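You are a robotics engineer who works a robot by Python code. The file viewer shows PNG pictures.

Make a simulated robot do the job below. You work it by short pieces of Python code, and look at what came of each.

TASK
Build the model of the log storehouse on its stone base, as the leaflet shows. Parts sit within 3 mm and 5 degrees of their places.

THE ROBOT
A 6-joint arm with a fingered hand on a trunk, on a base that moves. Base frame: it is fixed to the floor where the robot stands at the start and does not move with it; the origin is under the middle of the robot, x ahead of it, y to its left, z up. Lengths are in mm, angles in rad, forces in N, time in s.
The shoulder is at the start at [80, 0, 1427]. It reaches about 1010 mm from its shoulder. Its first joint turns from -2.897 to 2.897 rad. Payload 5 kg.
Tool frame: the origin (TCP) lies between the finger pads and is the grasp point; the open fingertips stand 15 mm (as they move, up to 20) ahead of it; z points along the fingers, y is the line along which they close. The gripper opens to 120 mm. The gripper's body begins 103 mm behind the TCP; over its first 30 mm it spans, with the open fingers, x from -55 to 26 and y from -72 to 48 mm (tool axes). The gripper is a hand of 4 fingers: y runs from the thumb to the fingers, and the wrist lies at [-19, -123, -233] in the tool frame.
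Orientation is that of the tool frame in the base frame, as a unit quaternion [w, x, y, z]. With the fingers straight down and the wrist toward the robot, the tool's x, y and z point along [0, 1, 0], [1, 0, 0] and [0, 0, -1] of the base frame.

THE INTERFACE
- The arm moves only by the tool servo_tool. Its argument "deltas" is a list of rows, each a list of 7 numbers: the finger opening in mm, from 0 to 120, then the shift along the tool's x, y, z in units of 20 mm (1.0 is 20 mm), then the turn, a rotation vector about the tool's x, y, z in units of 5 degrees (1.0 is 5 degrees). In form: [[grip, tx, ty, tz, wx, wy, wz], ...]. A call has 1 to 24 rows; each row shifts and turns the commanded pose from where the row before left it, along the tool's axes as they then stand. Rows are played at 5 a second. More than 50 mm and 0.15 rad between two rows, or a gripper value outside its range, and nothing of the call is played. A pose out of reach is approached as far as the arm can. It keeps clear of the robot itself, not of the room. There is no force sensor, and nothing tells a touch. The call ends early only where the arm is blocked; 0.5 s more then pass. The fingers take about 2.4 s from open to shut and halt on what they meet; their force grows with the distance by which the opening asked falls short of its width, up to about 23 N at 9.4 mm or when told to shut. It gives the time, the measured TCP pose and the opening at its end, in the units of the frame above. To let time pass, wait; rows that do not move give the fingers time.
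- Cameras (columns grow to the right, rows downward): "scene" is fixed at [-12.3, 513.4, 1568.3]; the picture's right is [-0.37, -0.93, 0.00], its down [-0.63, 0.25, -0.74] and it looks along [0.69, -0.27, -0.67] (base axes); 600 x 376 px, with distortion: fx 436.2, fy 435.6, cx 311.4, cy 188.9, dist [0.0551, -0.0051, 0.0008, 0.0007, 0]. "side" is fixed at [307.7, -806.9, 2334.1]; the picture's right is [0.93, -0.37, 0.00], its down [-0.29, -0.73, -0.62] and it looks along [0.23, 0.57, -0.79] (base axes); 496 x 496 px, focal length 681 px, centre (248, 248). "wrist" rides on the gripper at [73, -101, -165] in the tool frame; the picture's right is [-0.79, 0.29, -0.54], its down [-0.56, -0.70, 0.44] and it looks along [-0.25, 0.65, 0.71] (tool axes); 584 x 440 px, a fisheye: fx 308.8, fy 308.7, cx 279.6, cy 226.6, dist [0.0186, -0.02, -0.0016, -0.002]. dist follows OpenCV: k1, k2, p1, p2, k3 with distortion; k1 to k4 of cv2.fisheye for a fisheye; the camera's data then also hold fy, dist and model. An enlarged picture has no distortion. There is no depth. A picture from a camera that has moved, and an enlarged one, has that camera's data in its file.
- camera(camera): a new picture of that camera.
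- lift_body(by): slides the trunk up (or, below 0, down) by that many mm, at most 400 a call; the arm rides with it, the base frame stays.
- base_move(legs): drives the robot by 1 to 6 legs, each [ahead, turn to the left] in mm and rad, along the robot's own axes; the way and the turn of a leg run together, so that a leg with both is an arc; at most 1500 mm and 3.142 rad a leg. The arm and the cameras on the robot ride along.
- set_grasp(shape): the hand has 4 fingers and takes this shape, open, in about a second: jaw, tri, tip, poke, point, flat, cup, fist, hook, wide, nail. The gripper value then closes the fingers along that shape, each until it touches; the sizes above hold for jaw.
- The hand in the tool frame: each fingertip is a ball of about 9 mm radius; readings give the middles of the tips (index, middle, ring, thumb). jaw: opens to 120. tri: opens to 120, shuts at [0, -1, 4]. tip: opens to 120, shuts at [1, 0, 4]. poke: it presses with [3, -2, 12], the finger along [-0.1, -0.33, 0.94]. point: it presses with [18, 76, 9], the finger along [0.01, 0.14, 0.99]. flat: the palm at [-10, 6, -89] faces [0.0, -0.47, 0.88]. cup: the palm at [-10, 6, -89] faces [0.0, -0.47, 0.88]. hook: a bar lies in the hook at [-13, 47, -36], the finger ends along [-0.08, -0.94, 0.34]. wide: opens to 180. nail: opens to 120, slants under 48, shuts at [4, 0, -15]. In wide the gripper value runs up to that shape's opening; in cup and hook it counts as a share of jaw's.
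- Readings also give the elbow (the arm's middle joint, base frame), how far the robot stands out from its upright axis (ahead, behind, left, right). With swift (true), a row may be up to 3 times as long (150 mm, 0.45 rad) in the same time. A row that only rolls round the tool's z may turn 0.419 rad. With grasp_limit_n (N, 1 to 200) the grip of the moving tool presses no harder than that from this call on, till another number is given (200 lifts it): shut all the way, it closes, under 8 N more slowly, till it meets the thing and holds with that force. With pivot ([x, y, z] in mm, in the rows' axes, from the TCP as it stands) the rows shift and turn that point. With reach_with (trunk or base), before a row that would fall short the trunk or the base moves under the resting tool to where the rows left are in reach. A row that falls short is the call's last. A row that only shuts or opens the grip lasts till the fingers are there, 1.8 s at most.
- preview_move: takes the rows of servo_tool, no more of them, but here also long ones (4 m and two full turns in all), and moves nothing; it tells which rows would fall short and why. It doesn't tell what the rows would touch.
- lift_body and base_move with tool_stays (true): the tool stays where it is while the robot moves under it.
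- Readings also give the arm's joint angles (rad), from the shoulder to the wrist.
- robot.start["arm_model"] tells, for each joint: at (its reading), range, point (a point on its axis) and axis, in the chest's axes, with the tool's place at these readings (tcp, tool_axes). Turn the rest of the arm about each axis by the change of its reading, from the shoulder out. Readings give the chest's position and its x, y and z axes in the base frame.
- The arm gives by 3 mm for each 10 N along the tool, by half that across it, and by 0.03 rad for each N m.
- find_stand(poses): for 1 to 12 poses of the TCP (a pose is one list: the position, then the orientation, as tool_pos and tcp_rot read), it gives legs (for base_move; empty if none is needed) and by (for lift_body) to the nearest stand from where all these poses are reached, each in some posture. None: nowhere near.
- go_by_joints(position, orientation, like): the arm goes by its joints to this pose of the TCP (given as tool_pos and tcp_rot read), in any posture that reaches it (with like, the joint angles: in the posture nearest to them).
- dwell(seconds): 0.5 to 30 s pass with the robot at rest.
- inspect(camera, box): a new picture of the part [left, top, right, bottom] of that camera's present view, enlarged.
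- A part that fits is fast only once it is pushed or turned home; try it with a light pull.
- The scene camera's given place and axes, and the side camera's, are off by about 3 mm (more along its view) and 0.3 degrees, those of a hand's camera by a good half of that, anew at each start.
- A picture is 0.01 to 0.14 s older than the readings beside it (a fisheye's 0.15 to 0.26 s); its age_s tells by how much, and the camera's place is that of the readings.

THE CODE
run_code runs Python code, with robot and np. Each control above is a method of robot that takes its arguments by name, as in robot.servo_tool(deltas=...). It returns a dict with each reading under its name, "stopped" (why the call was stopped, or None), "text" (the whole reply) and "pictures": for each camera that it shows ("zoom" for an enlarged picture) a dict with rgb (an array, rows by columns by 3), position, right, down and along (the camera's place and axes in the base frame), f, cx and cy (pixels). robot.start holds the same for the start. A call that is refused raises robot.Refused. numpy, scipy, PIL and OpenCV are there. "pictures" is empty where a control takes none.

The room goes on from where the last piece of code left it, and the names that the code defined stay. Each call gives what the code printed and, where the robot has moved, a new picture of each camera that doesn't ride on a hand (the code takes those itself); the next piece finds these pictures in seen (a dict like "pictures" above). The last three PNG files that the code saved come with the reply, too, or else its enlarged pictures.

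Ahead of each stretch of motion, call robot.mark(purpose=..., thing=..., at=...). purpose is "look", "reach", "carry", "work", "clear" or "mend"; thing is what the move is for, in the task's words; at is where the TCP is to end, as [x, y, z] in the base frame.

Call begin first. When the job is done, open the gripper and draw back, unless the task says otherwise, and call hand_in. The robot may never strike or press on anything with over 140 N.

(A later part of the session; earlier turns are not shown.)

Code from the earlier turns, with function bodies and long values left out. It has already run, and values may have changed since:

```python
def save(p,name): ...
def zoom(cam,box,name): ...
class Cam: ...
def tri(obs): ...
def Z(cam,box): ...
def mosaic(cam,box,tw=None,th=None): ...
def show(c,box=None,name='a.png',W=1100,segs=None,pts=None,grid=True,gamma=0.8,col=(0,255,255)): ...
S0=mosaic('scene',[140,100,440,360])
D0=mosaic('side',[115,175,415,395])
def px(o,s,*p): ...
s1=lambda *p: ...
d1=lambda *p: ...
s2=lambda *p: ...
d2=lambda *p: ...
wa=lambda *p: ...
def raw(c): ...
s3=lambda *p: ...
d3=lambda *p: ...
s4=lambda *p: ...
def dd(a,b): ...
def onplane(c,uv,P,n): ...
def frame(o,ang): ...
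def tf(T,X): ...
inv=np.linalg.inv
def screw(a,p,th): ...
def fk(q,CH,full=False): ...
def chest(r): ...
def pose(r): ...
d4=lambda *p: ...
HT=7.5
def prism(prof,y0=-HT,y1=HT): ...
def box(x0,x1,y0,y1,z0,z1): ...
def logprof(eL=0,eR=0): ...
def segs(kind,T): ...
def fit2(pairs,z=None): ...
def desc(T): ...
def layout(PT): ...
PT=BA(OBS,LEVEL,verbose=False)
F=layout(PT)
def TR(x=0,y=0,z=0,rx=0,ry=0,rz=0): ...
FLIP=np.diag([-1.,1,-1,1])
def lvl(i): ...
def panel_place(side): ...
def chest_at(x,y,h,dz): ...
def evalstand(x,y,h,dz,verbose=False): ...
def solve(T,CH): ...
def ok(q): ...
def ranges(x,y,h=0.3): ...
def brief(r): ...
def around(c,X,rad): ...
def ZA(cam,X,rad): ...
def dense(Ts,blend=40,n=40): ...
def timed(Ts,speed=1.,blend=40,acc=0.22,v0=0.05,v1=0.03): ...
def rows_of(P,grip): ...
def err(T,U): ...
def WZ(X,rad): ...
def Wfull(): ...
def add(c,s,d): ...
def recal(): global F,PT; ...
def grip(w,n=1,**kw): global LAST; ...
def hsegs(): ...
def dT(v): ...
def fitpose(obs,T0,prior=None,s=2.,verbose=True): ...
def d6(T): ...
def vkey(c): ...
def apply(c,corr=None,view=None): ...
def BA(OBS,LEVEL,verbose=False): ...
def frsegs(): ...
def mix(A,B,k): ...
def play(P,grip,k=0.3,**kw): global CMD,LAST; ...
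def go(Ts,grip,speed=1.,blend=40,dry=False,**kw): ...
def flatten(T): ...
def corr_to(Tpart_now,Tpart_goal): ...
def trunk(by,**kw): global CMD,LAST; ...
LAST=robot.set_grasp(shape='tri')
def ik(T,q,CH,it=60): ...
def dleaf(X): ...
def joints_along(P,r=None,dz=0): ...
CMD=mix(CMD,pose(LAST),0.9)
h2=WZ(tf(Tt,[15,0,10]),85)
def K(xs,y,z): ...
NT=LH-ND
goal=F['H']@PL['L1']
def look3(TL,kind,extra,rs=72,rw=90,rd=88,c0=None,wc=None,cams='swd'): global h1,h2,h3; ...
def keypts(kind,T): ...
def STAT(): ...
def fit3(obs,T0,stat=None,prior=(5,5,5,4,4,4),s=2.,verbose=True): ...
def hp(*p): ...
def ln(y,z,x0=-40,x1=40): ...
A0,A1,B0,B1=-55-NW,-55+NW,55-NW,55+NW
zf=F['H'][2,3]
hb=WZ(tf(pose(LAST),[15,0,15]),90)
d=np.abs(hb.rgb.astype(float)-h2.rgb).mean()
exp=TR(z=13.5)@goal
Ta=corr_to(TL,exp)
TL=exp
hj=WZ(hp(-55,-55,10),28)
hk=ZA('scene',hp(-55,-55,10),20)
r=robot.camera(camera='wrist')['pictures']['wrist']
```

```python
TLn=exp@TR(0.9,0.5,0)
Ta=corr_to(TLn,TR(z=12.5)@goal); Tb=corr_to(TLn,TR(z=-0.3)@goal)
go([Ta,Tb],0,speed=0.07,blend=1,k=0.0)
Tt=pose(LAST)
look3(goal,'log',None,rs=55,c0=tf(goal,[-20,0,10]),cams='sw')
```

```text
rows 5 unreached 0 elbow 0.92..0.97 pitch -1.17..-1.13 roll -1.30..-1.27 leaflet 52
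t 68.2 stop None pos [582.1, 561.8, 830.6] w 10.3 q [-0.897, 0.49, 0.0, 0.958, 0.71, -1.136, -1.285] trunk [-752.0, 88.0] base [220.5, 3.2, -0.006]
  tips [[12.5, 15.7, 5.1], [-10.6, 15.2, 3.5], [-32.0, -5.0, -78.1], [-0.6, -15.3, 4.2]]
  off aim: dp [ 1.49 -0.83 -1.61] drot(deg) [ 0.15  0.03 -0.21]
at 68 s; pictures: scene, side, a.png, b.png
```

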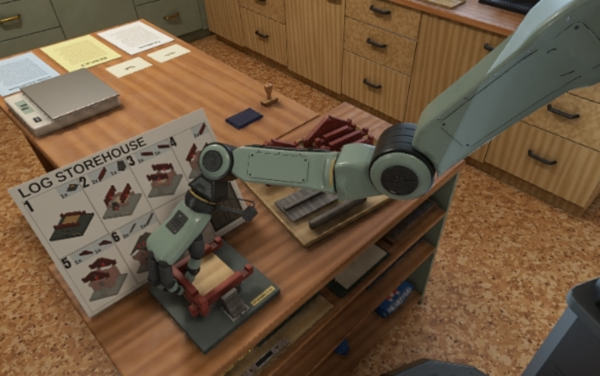

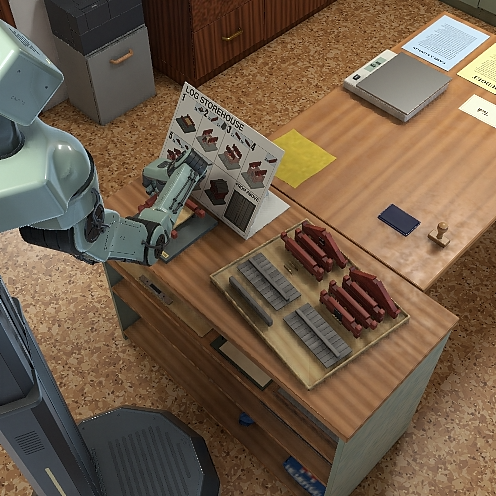

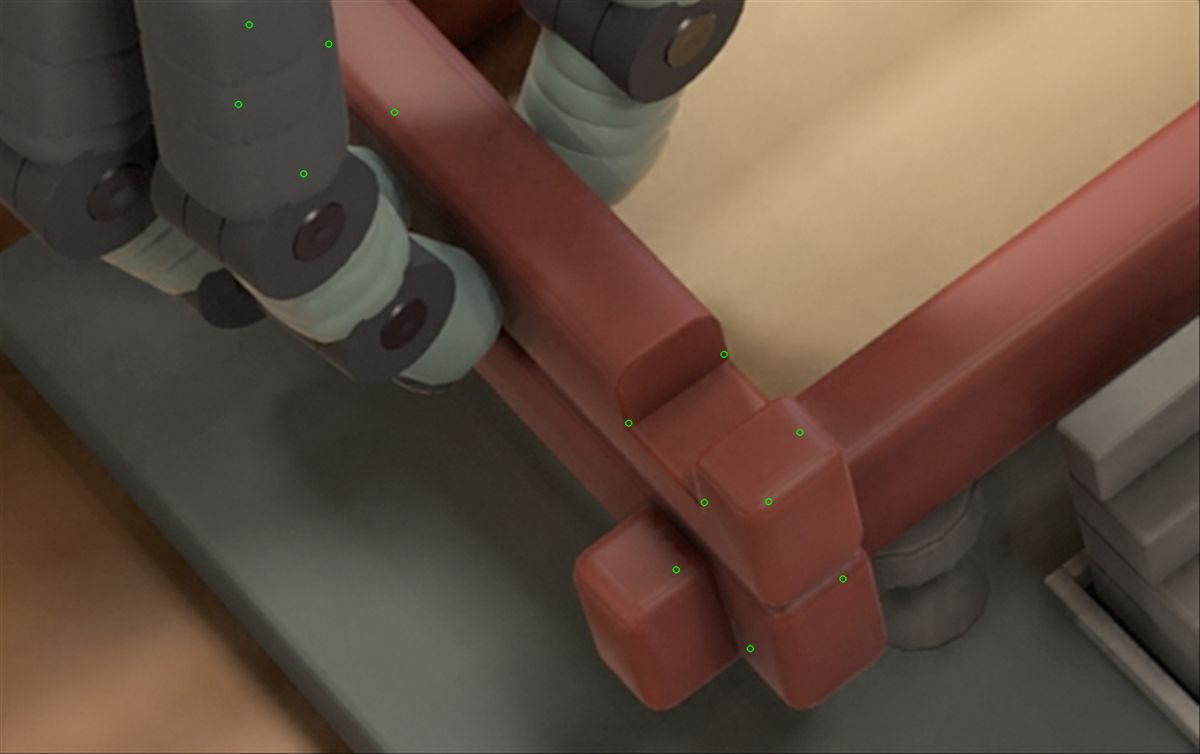

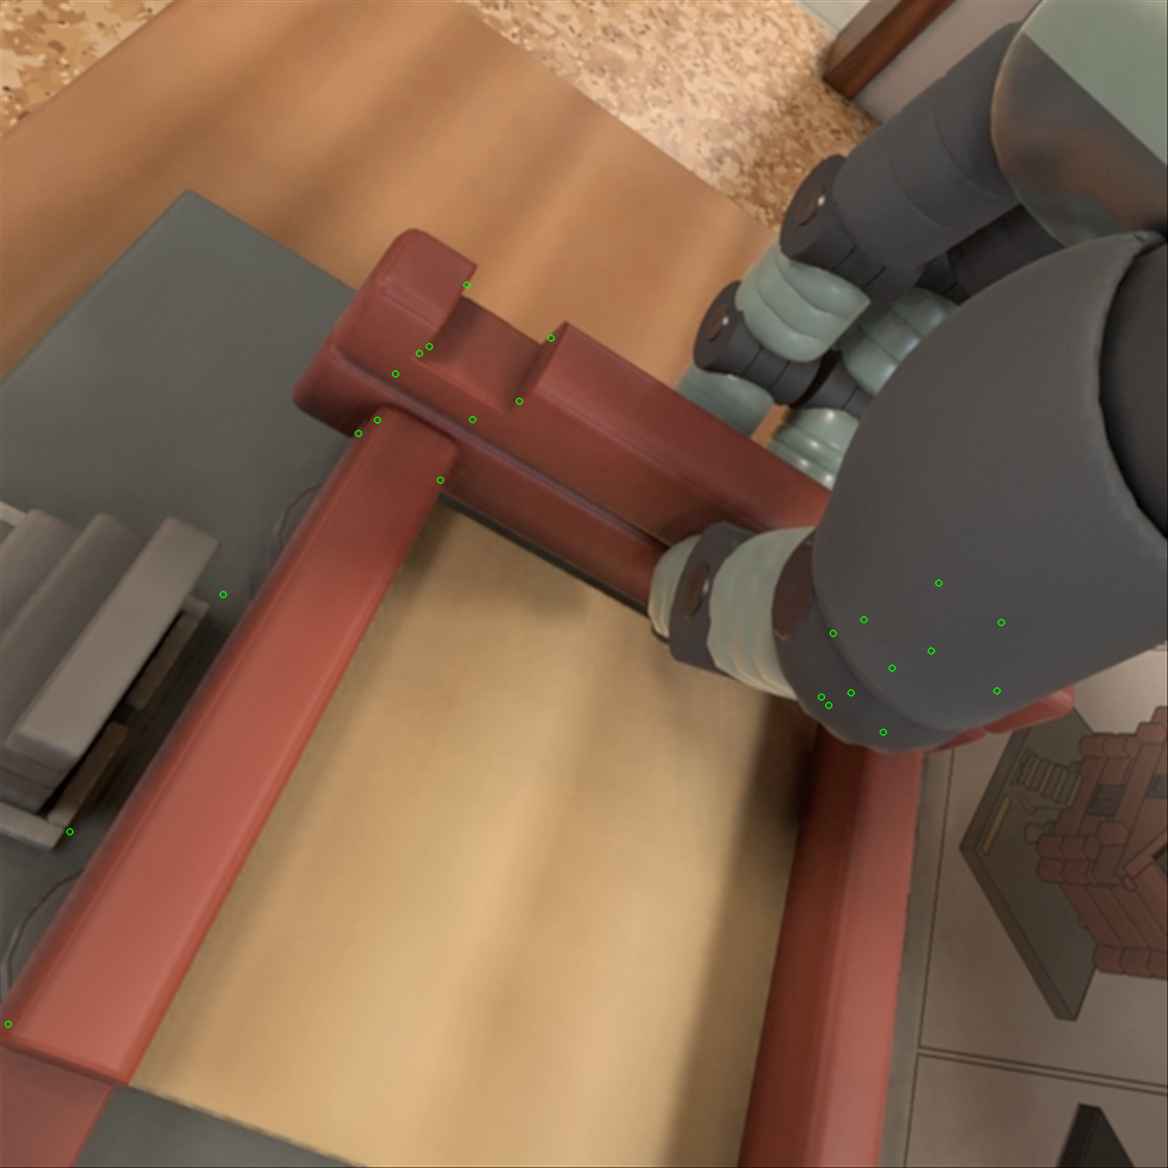

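```python
PLACED={'L1':goal}; HELD=None
robot.mark(purpose='clear',thing='first side log',at=[float(v) for v in CMD[:3,3]+[0,0,45]])
grip(25)
Tg=F['GW']@TR(z=62,y=0.5)@TR(rx=2.5)@FLIP
Th=TR(z=45+65)@Tg
mid=mix(CMD,Th,0.5); mid[:3,3]=[730,380,915]
P=go([TR(z=50)@CMD,mid,Th],25,blend=[(22,60),200],dry=True)
print([np.round(T[:3,3]) for T in P[:7]])
print(solve(Tg,TR(z=-65)@chest(LAST)))
robot.mark(purpose='reach',thing='gable with the window',at=[float(v) for v in Tg[:3,3]])
play(P,25,k=0.2)
trunk(-65)
Tt=pose(LAST)
h1=ZA('scene',tf(goal,[0,0,15]),70); show(h1,None,'a.png',1000,grid=False,pts=keypts('log',goal))
h3=ZA('side',tf(goal,[0,0,15]),90); show(h3,None,'c.png',992,grid=False,pts=keypts('log',goal))
h2=WZ(tf(Tt,[20,-10,50]),110); show(h2,None,'b.png',1168,grid=False,pts=np.array([v for k,v in PT.items() if k[:2] in('L2','L3','GW')]))
```

```text
t 69.8 stop None pos [582.2, 561.8, 830.9] w 23.3 q [-0.897, 0.49, 0.0, 0.96, 0.71, -1.136, -1.285] trunk [-752.0, 88.0] base [220.5, 3.2, -0.006]
  tips [[11.8, 21.1, 5.6], [-10.9, 21.9, 4.3], [-32.4, -7.4, -66.1], [-1.4, -23.2, 3.4]]
rows 19 unreached 0 elbow 0.92..1.55 pitch -1.26..-1.01 roll -1.30..0.11 leaflet 40
[array([581., 563., 832.]), array([581., 563., 840.]), array([581., 563., 857.]), array([590., 552., 879.]), array([609., 528., 888.]), array([632., 499., 894.]), array([656., 471., 899.])]
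[-0.35  0.59  0.    0.96 -0.07 -0.87  0.12]
t 74.1 stop None pos [979.3, 251.6, 930.0] w 23.3 q [-0.354, 0.559, 0.0, 1.157, -0.066, -1.03, 0.11] trunk [-752.0, 88.0] base [220.5, 3.2, -0.006]
  tips [[11.8, 21.1, 5.6], [-12.2, 20.3, 4.8], [-32.6, -7.8, -65.4], [-1.4, -23.2, 3.4]]
  off aim: dp [ 0.77 -0.86  0.47] drot(deg) [ 0.16  0.07 -0.04]
t 75.4 stop None pos [978.5, 252.4, 865.1] w 23.3 q [-0.354, 0.557, 0.0, 1.155, -0.066, -1.026, 0.11] trunk [-687.0, 153.0] base [220.5, 3.2, -0.006]
  tips [[11.8, 21.1, 5.6], [-12.2, 20.3, 4.8], [-32.6, -7.8, -65.4], [-1.4, -23.2, 3.4]]
  moved [ -0.8   0.8 -64.9] chest -63.899999999999864
at 75 s; pictures: scene, side, a.png, c.png, b.png
```

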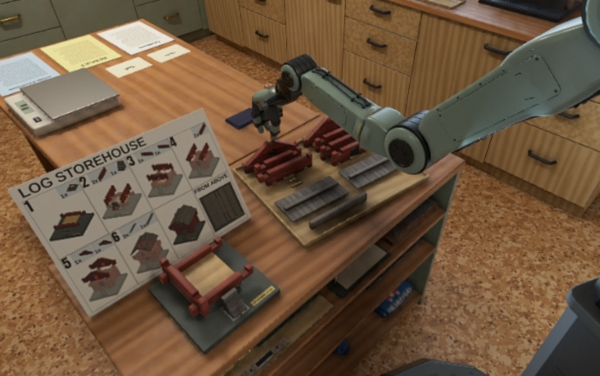

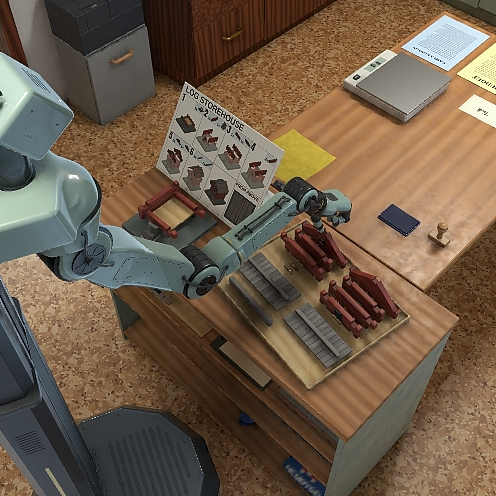

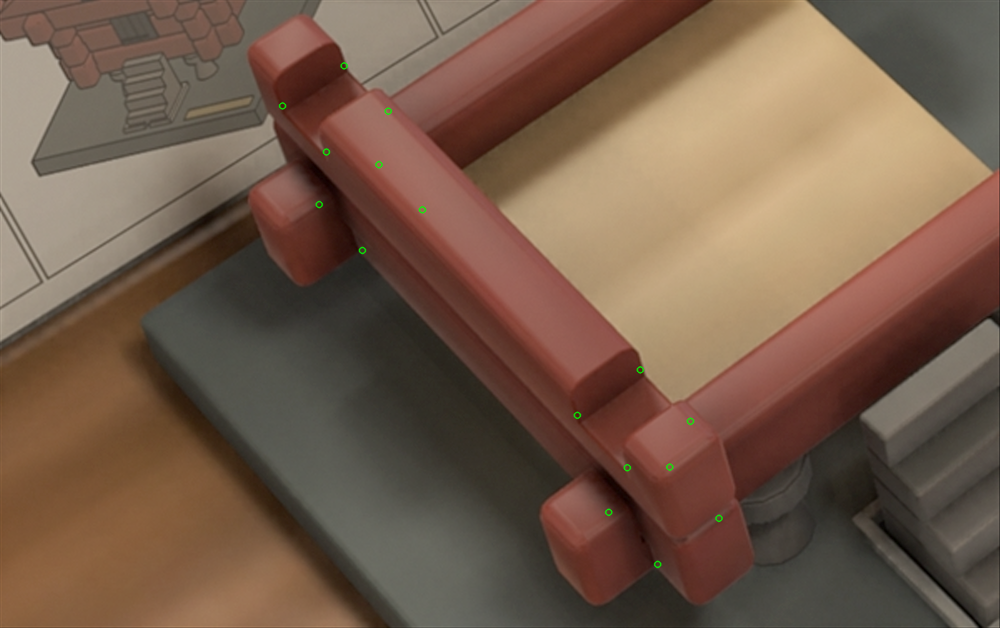

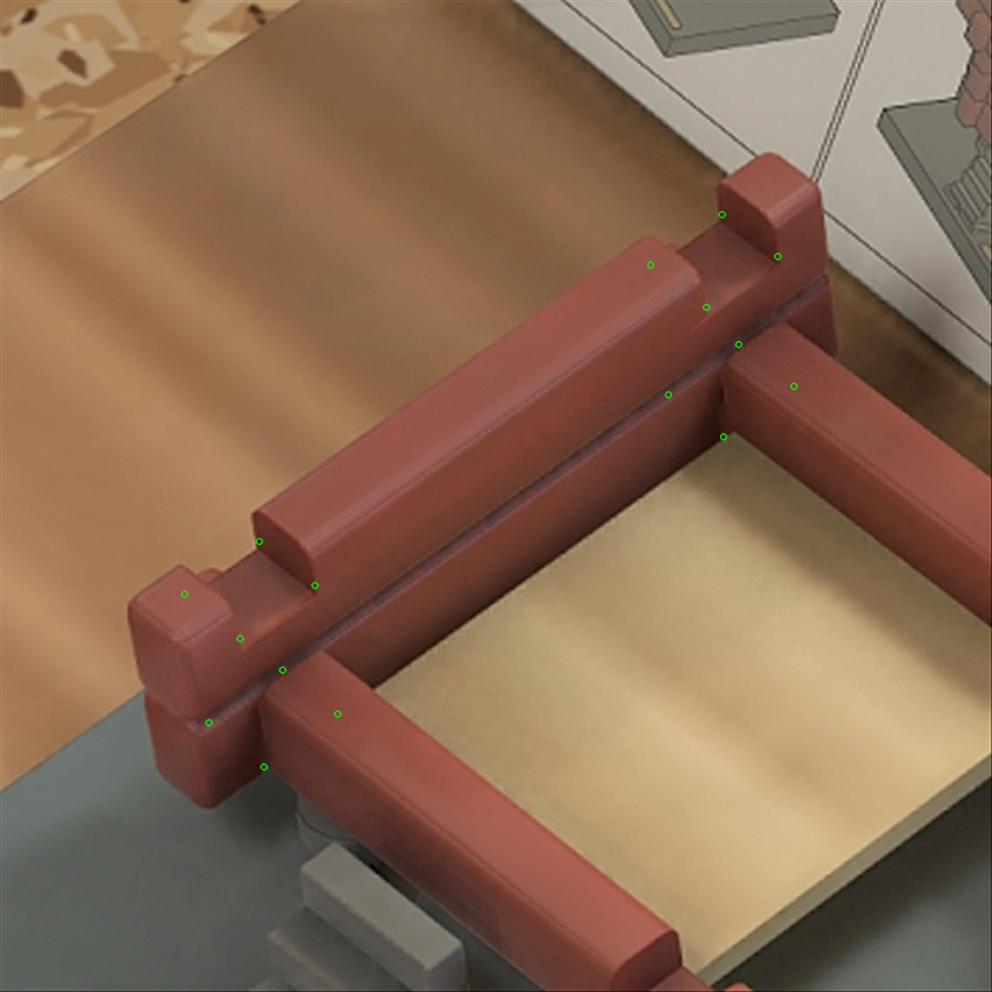

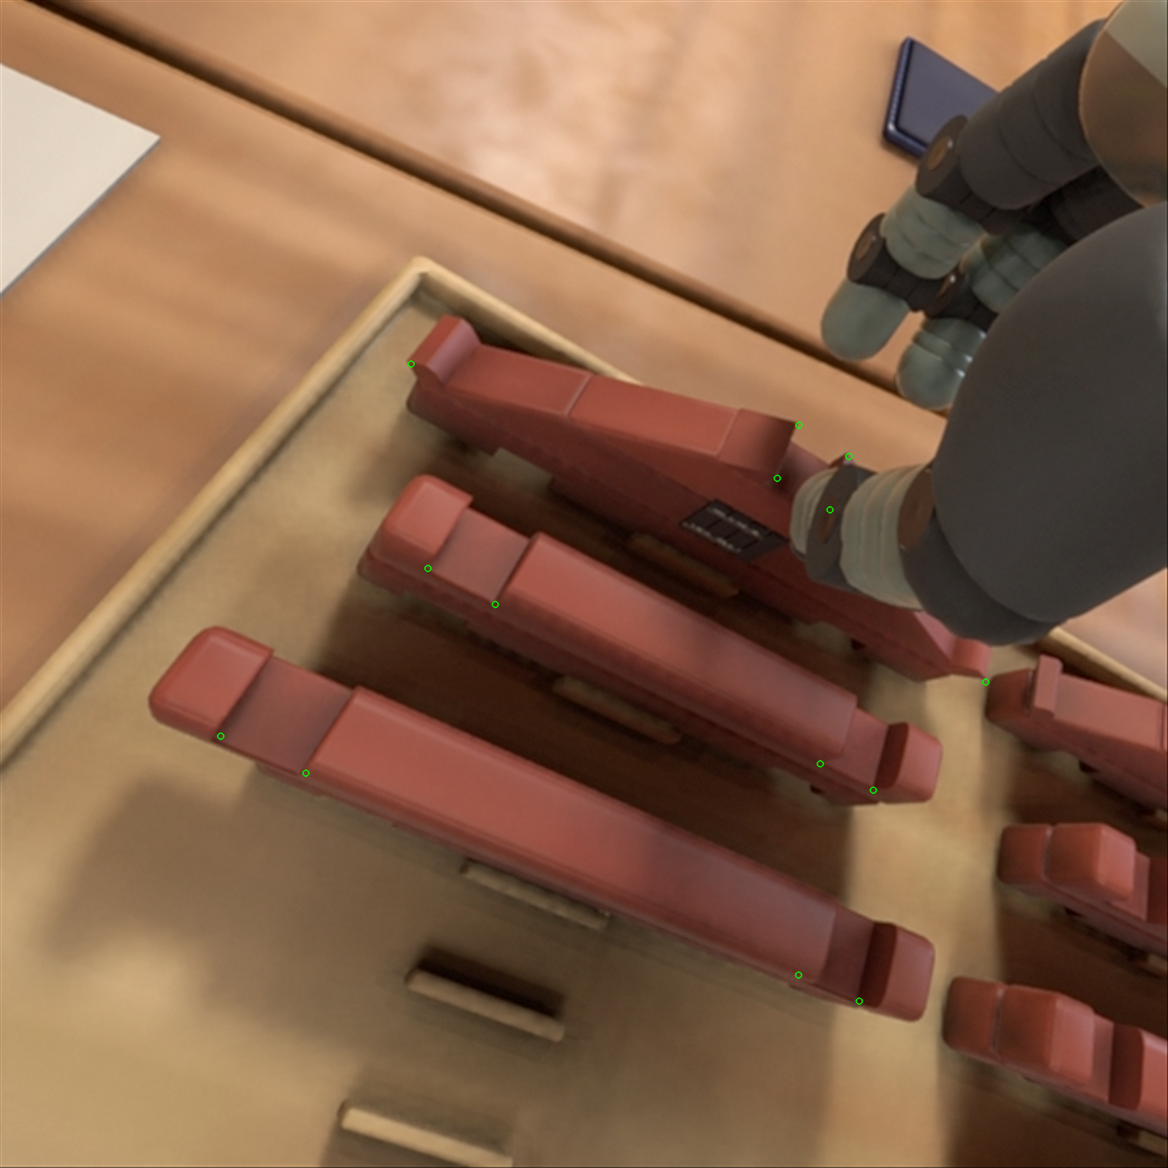

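```python
for u,v in (((1003,962),(303,884)),((1194,880),(447,1026))):
    X,e=tri([(S0,s3(*u)),(D0,d3(*v))]); print('cleat',tf(inv(F['L1']),X),e)
print('panel edge',tf(inv(F['L1']),[PT['p1BL'],PT['p1BR']]))
go([Tg],25,speed=0.4,k=0.1)
grip(0,grasp_limit_n=8)
Tt=pose(LAST); print(tf(inv(F['GW'])@Tt,LAST['fingertips']))
INH=inv(CMD)@F['GW']; HELD=('gable',INH)
goalG=F['L1']@TR(x=0,y=-25.5)
robot.mark(purpose='carry',thing='gable with the window, out of the way',at=[float(v) for v in (goalG@inv(INH))[:3,3]])
P=go([TR(z=78)@CMD,TR(z=78)@goalG@inv(INH),TR(z=20)@goalG@inv(INH)],0,blend=[(22,45),(40,25)],speed=0.8,dry=True)
print([np.round((inv(F['L1'])@T@INH)[1:3,3]) for T in P])
play(P,0,k=0.1)
TL=CMD@INH
look3(TL,'gable',None,rs=80,rw=100,rd=100,c0=tf(TL,[0,0,10]))
```

```text
cleat [-17.21 -11.34   7.46] [0.73 0.73]
cleat [ 17.64 -11.32   6.92] [0.24 0.24]
panel edge [[-92.84 -37.62   8.43]
 [ 92.95 -37.3    8.18]]
rows 5 unreached 0 elbow 0.95..1.10 pitch -1.00..-0.86 roll 0.11..0.12 leaflet 99
t 76.9 stop None pos [978.2, 251.6, 818.3] w 23.3 q [-0.356, 0.564, 0.0, 1.009, -0.075, -0.887, 0.124] trunk [-687.0, 153.0] base [220.5, 3.2, -0.006]
  tips [[11.8, 21.1, 5.6], [-12.2, 20.3, 4.8], [-32.6, -7.8, -65.4], [-1.4, -23.2, 3.4]]
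  off aim: dp [-0.33 -0.86 -1.23] drot(deg) [ 0.14  0.23 -0.04]
t 78.2 stop None pos [977.8, 251.2, 817.8] w 10.6 q [-0.354, 0.562, 0.0, 1.009, -0.075, -0.887, 0.124] trunk [-687.0, 153.0] base [220.5, 3.2, -0.006]
  tips [[12.0, 14.9, 4.8], [-10.7, 15.7, 4.9], [-33.0, -8.6, -69.9], [-0.1, -14.8, 4.9]]
[[-10.96  14.57  56.11]
 [ 11.74  15.35  55.97]
 [ 34.27 -11.96 129.65]
 [  1.11 -15.11  54.77]]
rows 12 unreached 0 elbow 0.95..1.74 pitch -1.28..-0.86 roll 0.10..0.13 leaflet 75
[array([123.,   0.]), array([123.,   7.]), array([123.,  24.]), array([123.,  49.]), array([106.,  75.]), array([71., 78.]), array([36., 78.]), array([ 4., 78.]), array([-20.,  68.]), array([-25.,  49.]), array([-25.,  34.]), array([-25.,  24.]), array([-25.,  20.])]
t 80.9 stop None pos [837.2, 215.2, 839.8] w 10.4 q [-0.387, 0.166, 0.0, 1.676, -0.093, -1.157, 0.134] trunk [-687.0, 153.0] base [220.5, 3.2, -0.006]
  tips [[12.0, 14.2, 4.9], [-10.7, 15.7, 4.9], [-32.6, -5.2, -78.0], [-0.1, -14.8, 4.9]]
  off aim: dp [ 2.23 -0.07  0.64] drot(deg) [-0.22 -0.25  0.01]
at 81 s; pictures: scene, side, a.png, b.png, c.png
```

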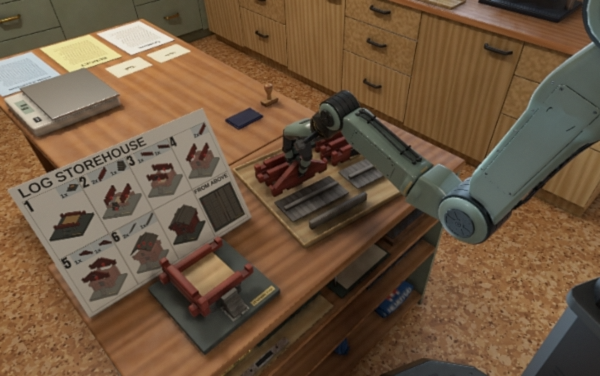

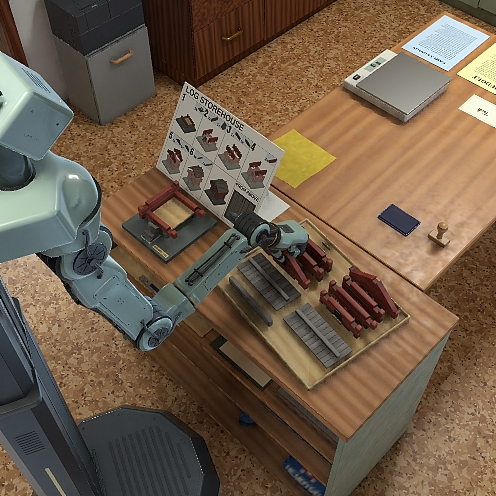

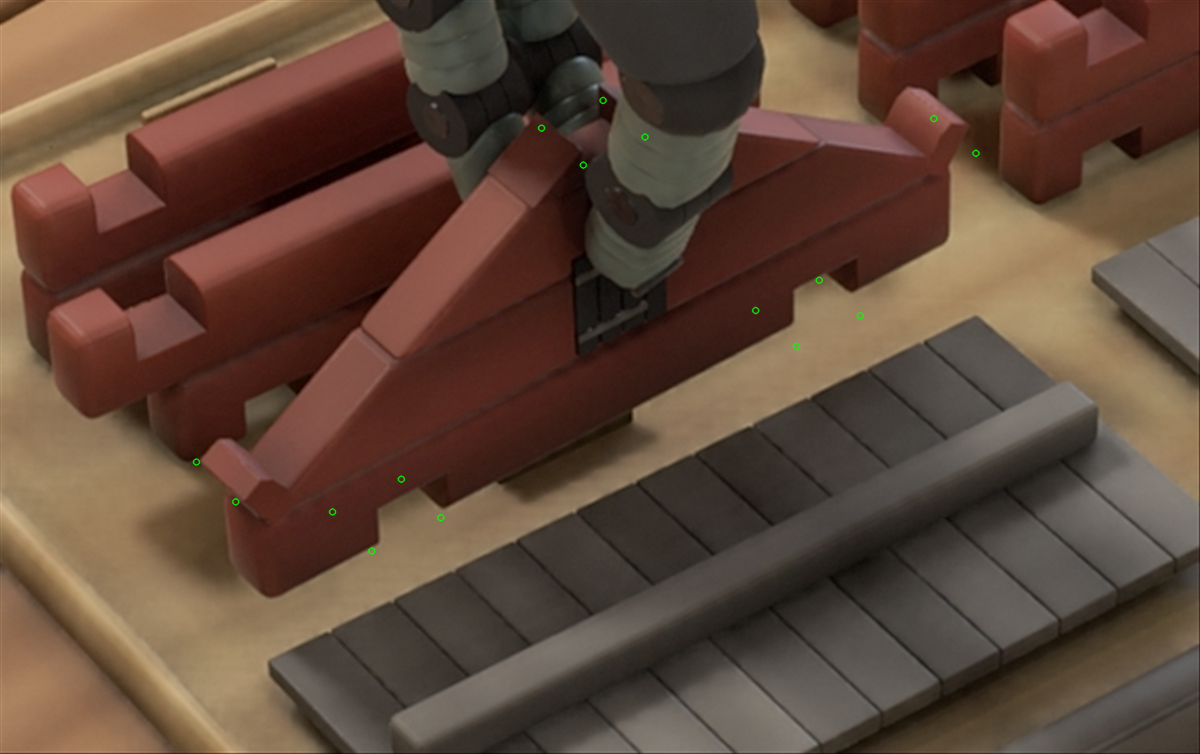

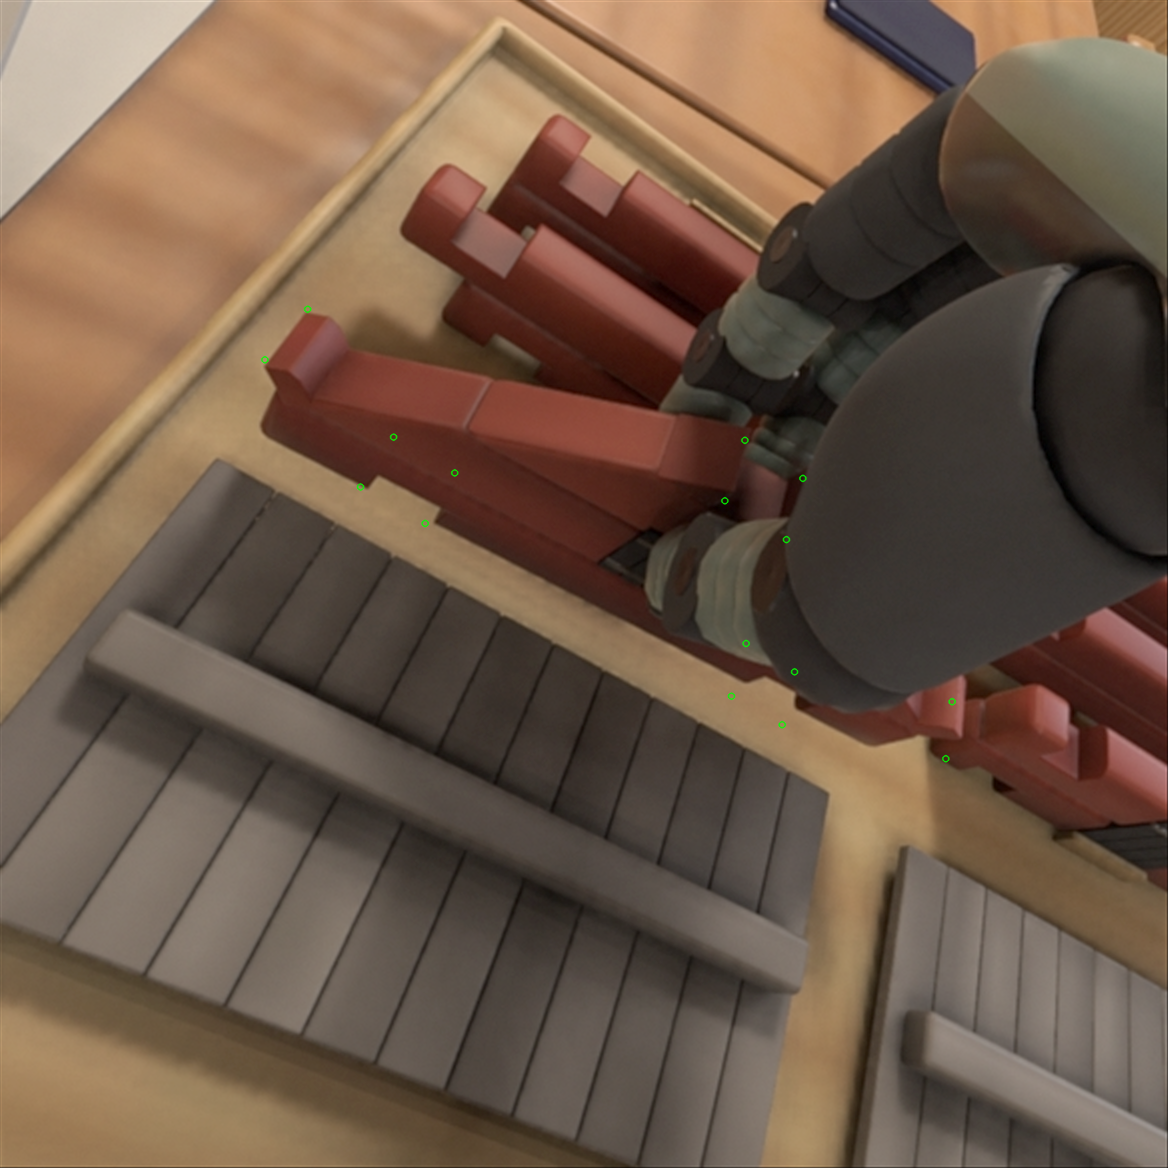

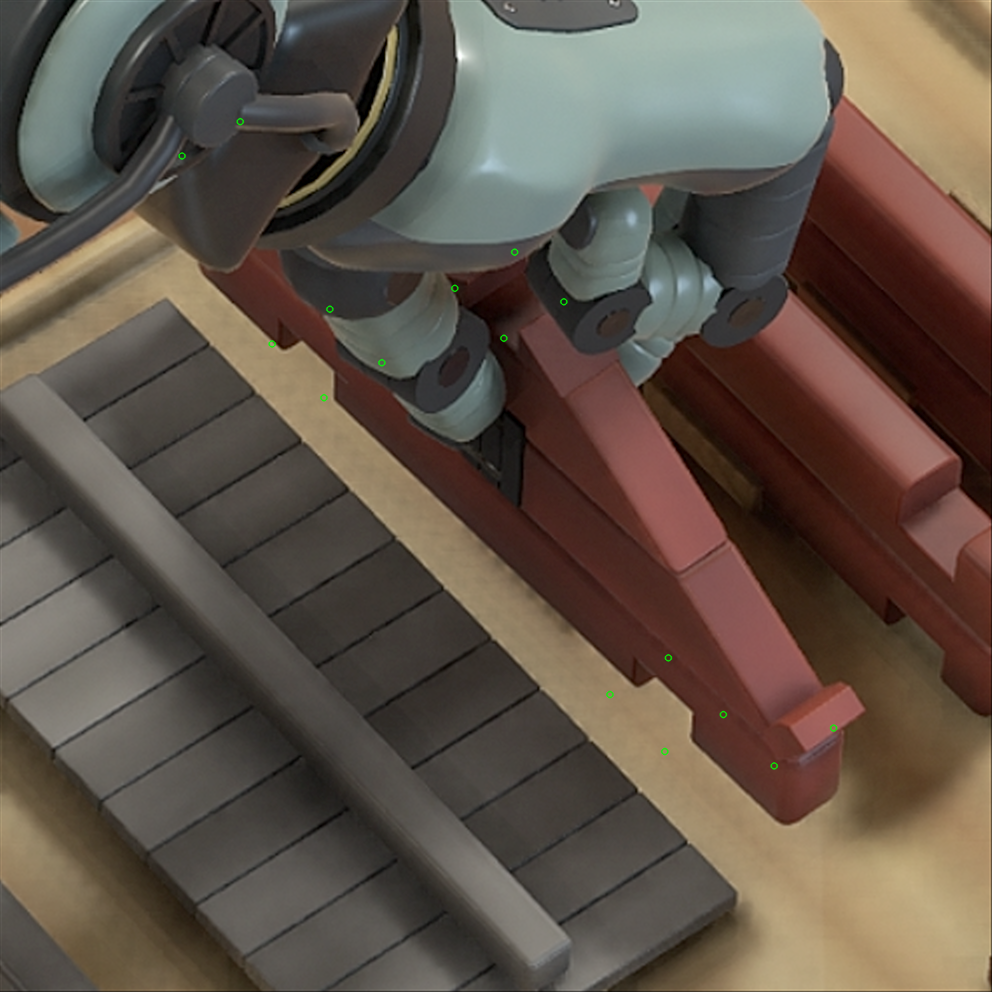

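```python
HK=94.7;HZ=30.6
obs=[(h1,[([-HK,-HT,HZ],(246,498)),([-HK,HT,HZ],(201,459)),([HK,-HT,HZ],(966,125)),([-7.7,HT,76.3],(541,114)),([A0,-HT,0],(379,541)),([A1,-HT,0],(446,506)),([B0,-HT,0],(793,321)),([B1,-HT,0],(855,291))]),
     (h3,[([HK,-HT,HZ],(802,750)),([HK,HT,HZ],(864,710)),([B0,-HT,0],(634,683)),([B1,-HT,0],(692,738)),([A0,-HT,0],(281,347)),([A1,-HT,0],(334,398)),([7.7,-HT,76.3],(519,335))])]
TL=fit3(obs,TL); print('vs goal',d6(inv(goalG)@TL)); print('in tool',d6(inv(CMD)@TL@inv(FLIP)))
goalG=F['L1']@TR(y=-24.5)
go([corr_to(TL,TR(z=13)@goalG),corr_to(TL,TR(z=-0.3)@goalG)],0,speed=0.15,blend=4,k=0.1)
look3(goalG,'gable',None,rs=80,rd=100,cams='sd')
```

```text
res [0.15 0.75 0.21 0.27 0.06 0.15 0.54 0.15 0.45 0.48 0.27 0.21 0.09 0.27 0.72] 
 sd [0.11 0.15 0.16 0.24 0.11 0.11] view [0. 0. 0. 0. 0. 0.]
vs goal xyz [ 2.17  3.02 21.87] rxyz [ 0.63 -0.67  2.04]
in tool xyz [-2.02 -0.26 60.12] rxyz [ 1.87 -0.57 -2.07]
rows 5 unreached 0 elbow 1.59..1.65 pitch -1.15..-1.10 roll 0.13..0.19 leaflet 72
t 82.2 stop None pos [835.0, 217.0, 818.5] w 10.5 q [-0.398, 0.164, 0.0, 1.621, -0.112, -1.117, 0.187] trunk [-687.0, 153.0] base [220.5, 3.2, -0.006]
  tips [[12.0, 14.2, 4.9], [-11.0, 16.6, 3.8], [-32.6, -5.2, -78.0], [-0.1, -14.8, 4.9]]
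  off aim: dp [1.45 0.56 1.4 ] drot(deg) [-0.26 -0.13  0.35]
at 82 s; pictures: scene, side, a.png, c.png
```

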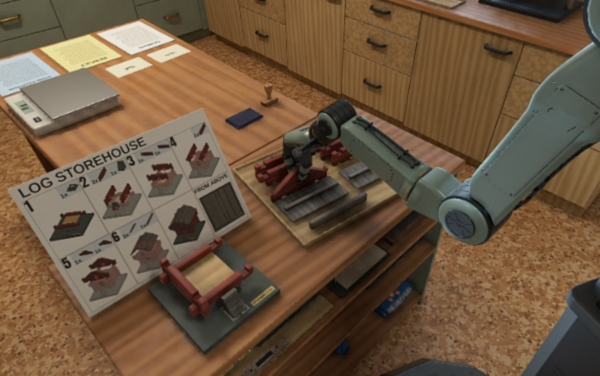

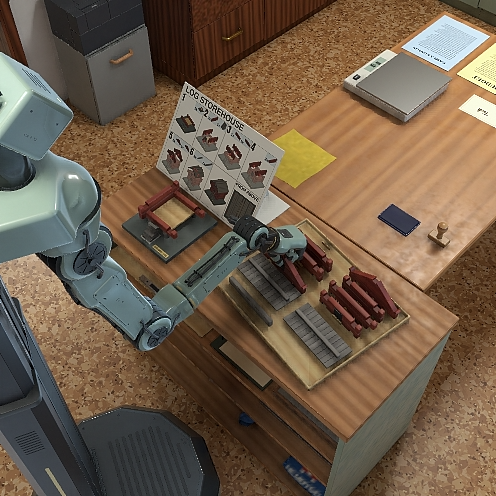

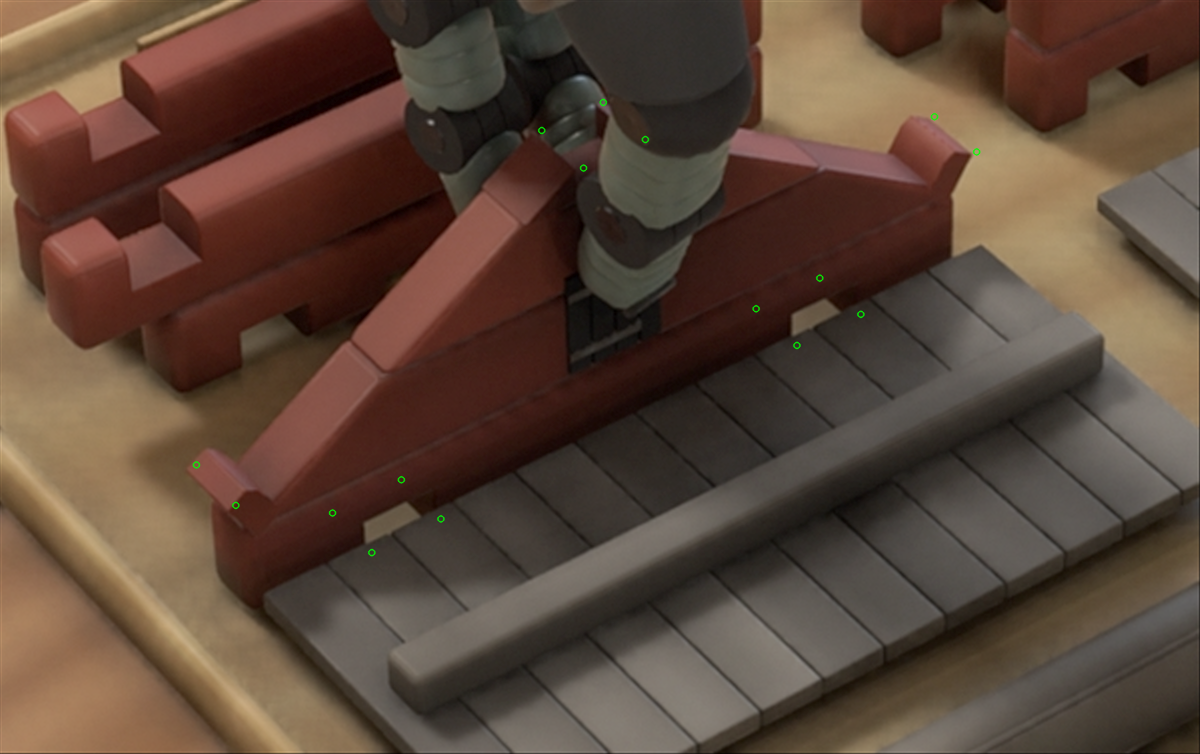

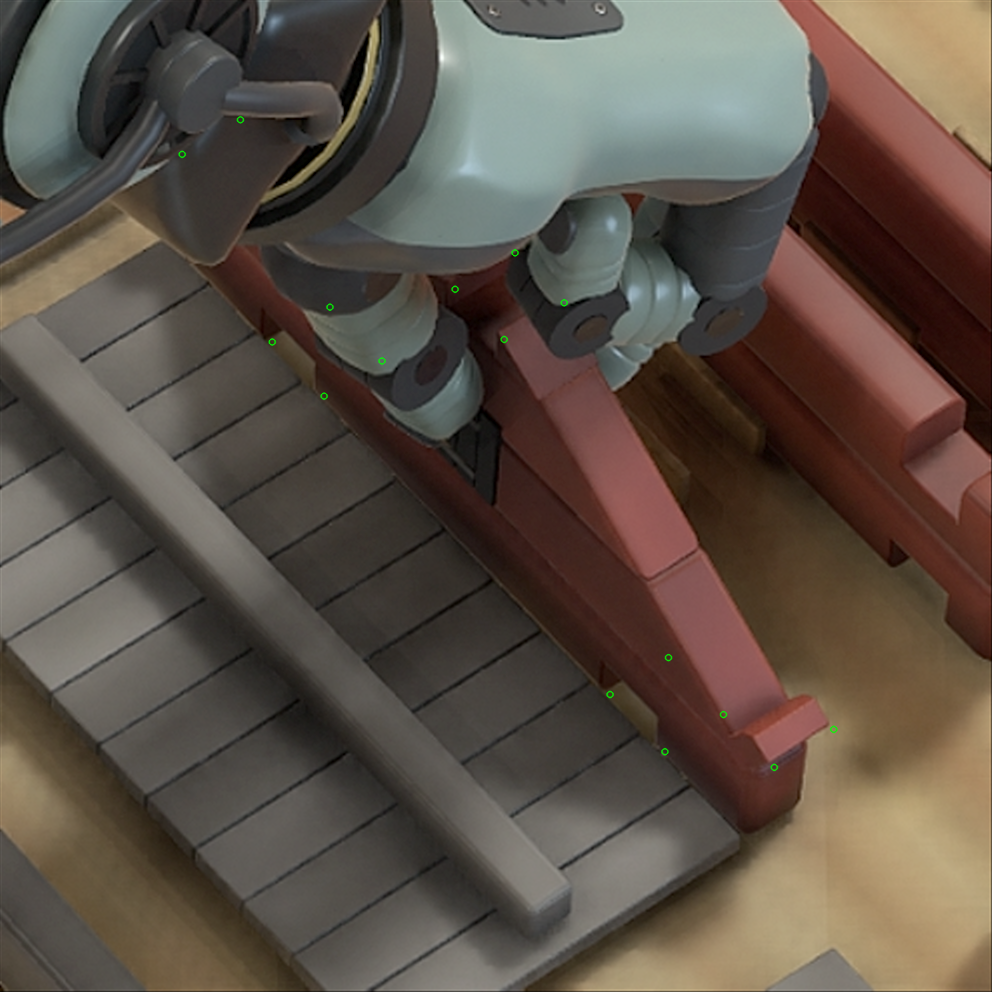

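```python
HELD=None
robot.mark(purpose='clear',thing='gable with the window',at=[float(v) for v in CMD[:3,3]+[0,0,45]])
grip(25)
Tg=F['L3']@TR(z=39,y=2.0)@TR(rx=-10)@FLIP
robot.mark(purpose='reach',thing='second side log',at=[float(v) for v in Tg[:3,3]])
P=go([TR(z=48)@CMD,TR(z=66)@Tg,TR(z=22)@Tg],25,blend=[(14,40),(45,30)],speed=0.8,dry=True)
print([np.round((inv(F['L1'])@T)[1:3,3]) for T in P], solve(Tg,chest(LAST)))
play(P,lambda i,n:25 if i<4 else 19,k=0.15)
Tt=pose(LAST); tips=tf(Tt,LAST['fingertips']); print(tf(inv(F['L3']),tips)); print(tf(inv(F['L3'])@CMD,LAST['fingertips']))
h1=ZA('scene',tf(F['L3'],[0,-40,40]),85); show(h1,None,'a.png',1200,pts=np.r_[tips,keypts('gable',goalG)],grid=False)
h2=WZ(tf(Tt,[10,-5,15]),70); show(h2,None,'b.png',1168,pts=np.r_[tips,keypts('log',F['L3']),keypts('longL',F['L2'])],grid=False)
h3=ZA('side',tf(F['L3'],[10,-10,45]),70); show(h3,None,'c.png',992,pts=tips,grid=False)
```

```text
t 83.9 stop None pos [834.1, 216.9, 816.6] w 22.7 q [-0.398, 0.164, 0.0, 1.618, -0.113, -1.115, 0.188] trunk [-687.0, 153.0] base [220.5, 3.2, -0.006]
  tips [[11.7, 22.0, 5.1], [-11.2, 21.0, 4.5], [-33.3, -7.0, -66.1], [0.1, -22.4, 4.6]]
rows 10 unreached 0 elbow 0.95..1.67 pitch -1.28..-1.10 roll 0.10..0.18 leaflet 105
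[array([-26.,  60.]), array([-26.,  67.]), array([-26.,  82.]), array([-19., 103.]), array([ 13., 107.]), array([ 43., 106.]), array([ 67., 101.]), array([81., 88.]), array([84., 74.]), array([84., 65.]), array([84., 61.])] [-0.35  0.64  0.    0.86 -0.05 -1.04  0.11]
t 86.4 stop None pos [939.7, 244.5, 819.4] w 17.8 q [-0.356, 0.595, 0.0, 1.023, -0.049, -1.147, 0.108] trunk [-687.0, 153.0] base [220.5, 3.2, -0.006]
  tips [[10.9, 19.1, 5.1], [-10.9, 18.6, 4.4], [-33.0, -8.6, -64.8], [0.3, -20.1, 3.8]]
  off aim: dp [-0.69  1.96  1.27] drot(deg) [ 0.13 -0.18 -0.18]
[[-12.92  19.8   54.01]
 [  8.88  19.36  54.75]
 [ 31.03   4.26 127.54]
 [ -2.43 -18.64  61.94]]
[[-11.2   19.91  52.86]
 [ 10.6   19.52  53.63]
 [ 32.7    4.71 126.49]
 [ -0.62 -18.48  60.93]]
at 86 s; pictures: scene, side, a.png, b.png, c.png
```

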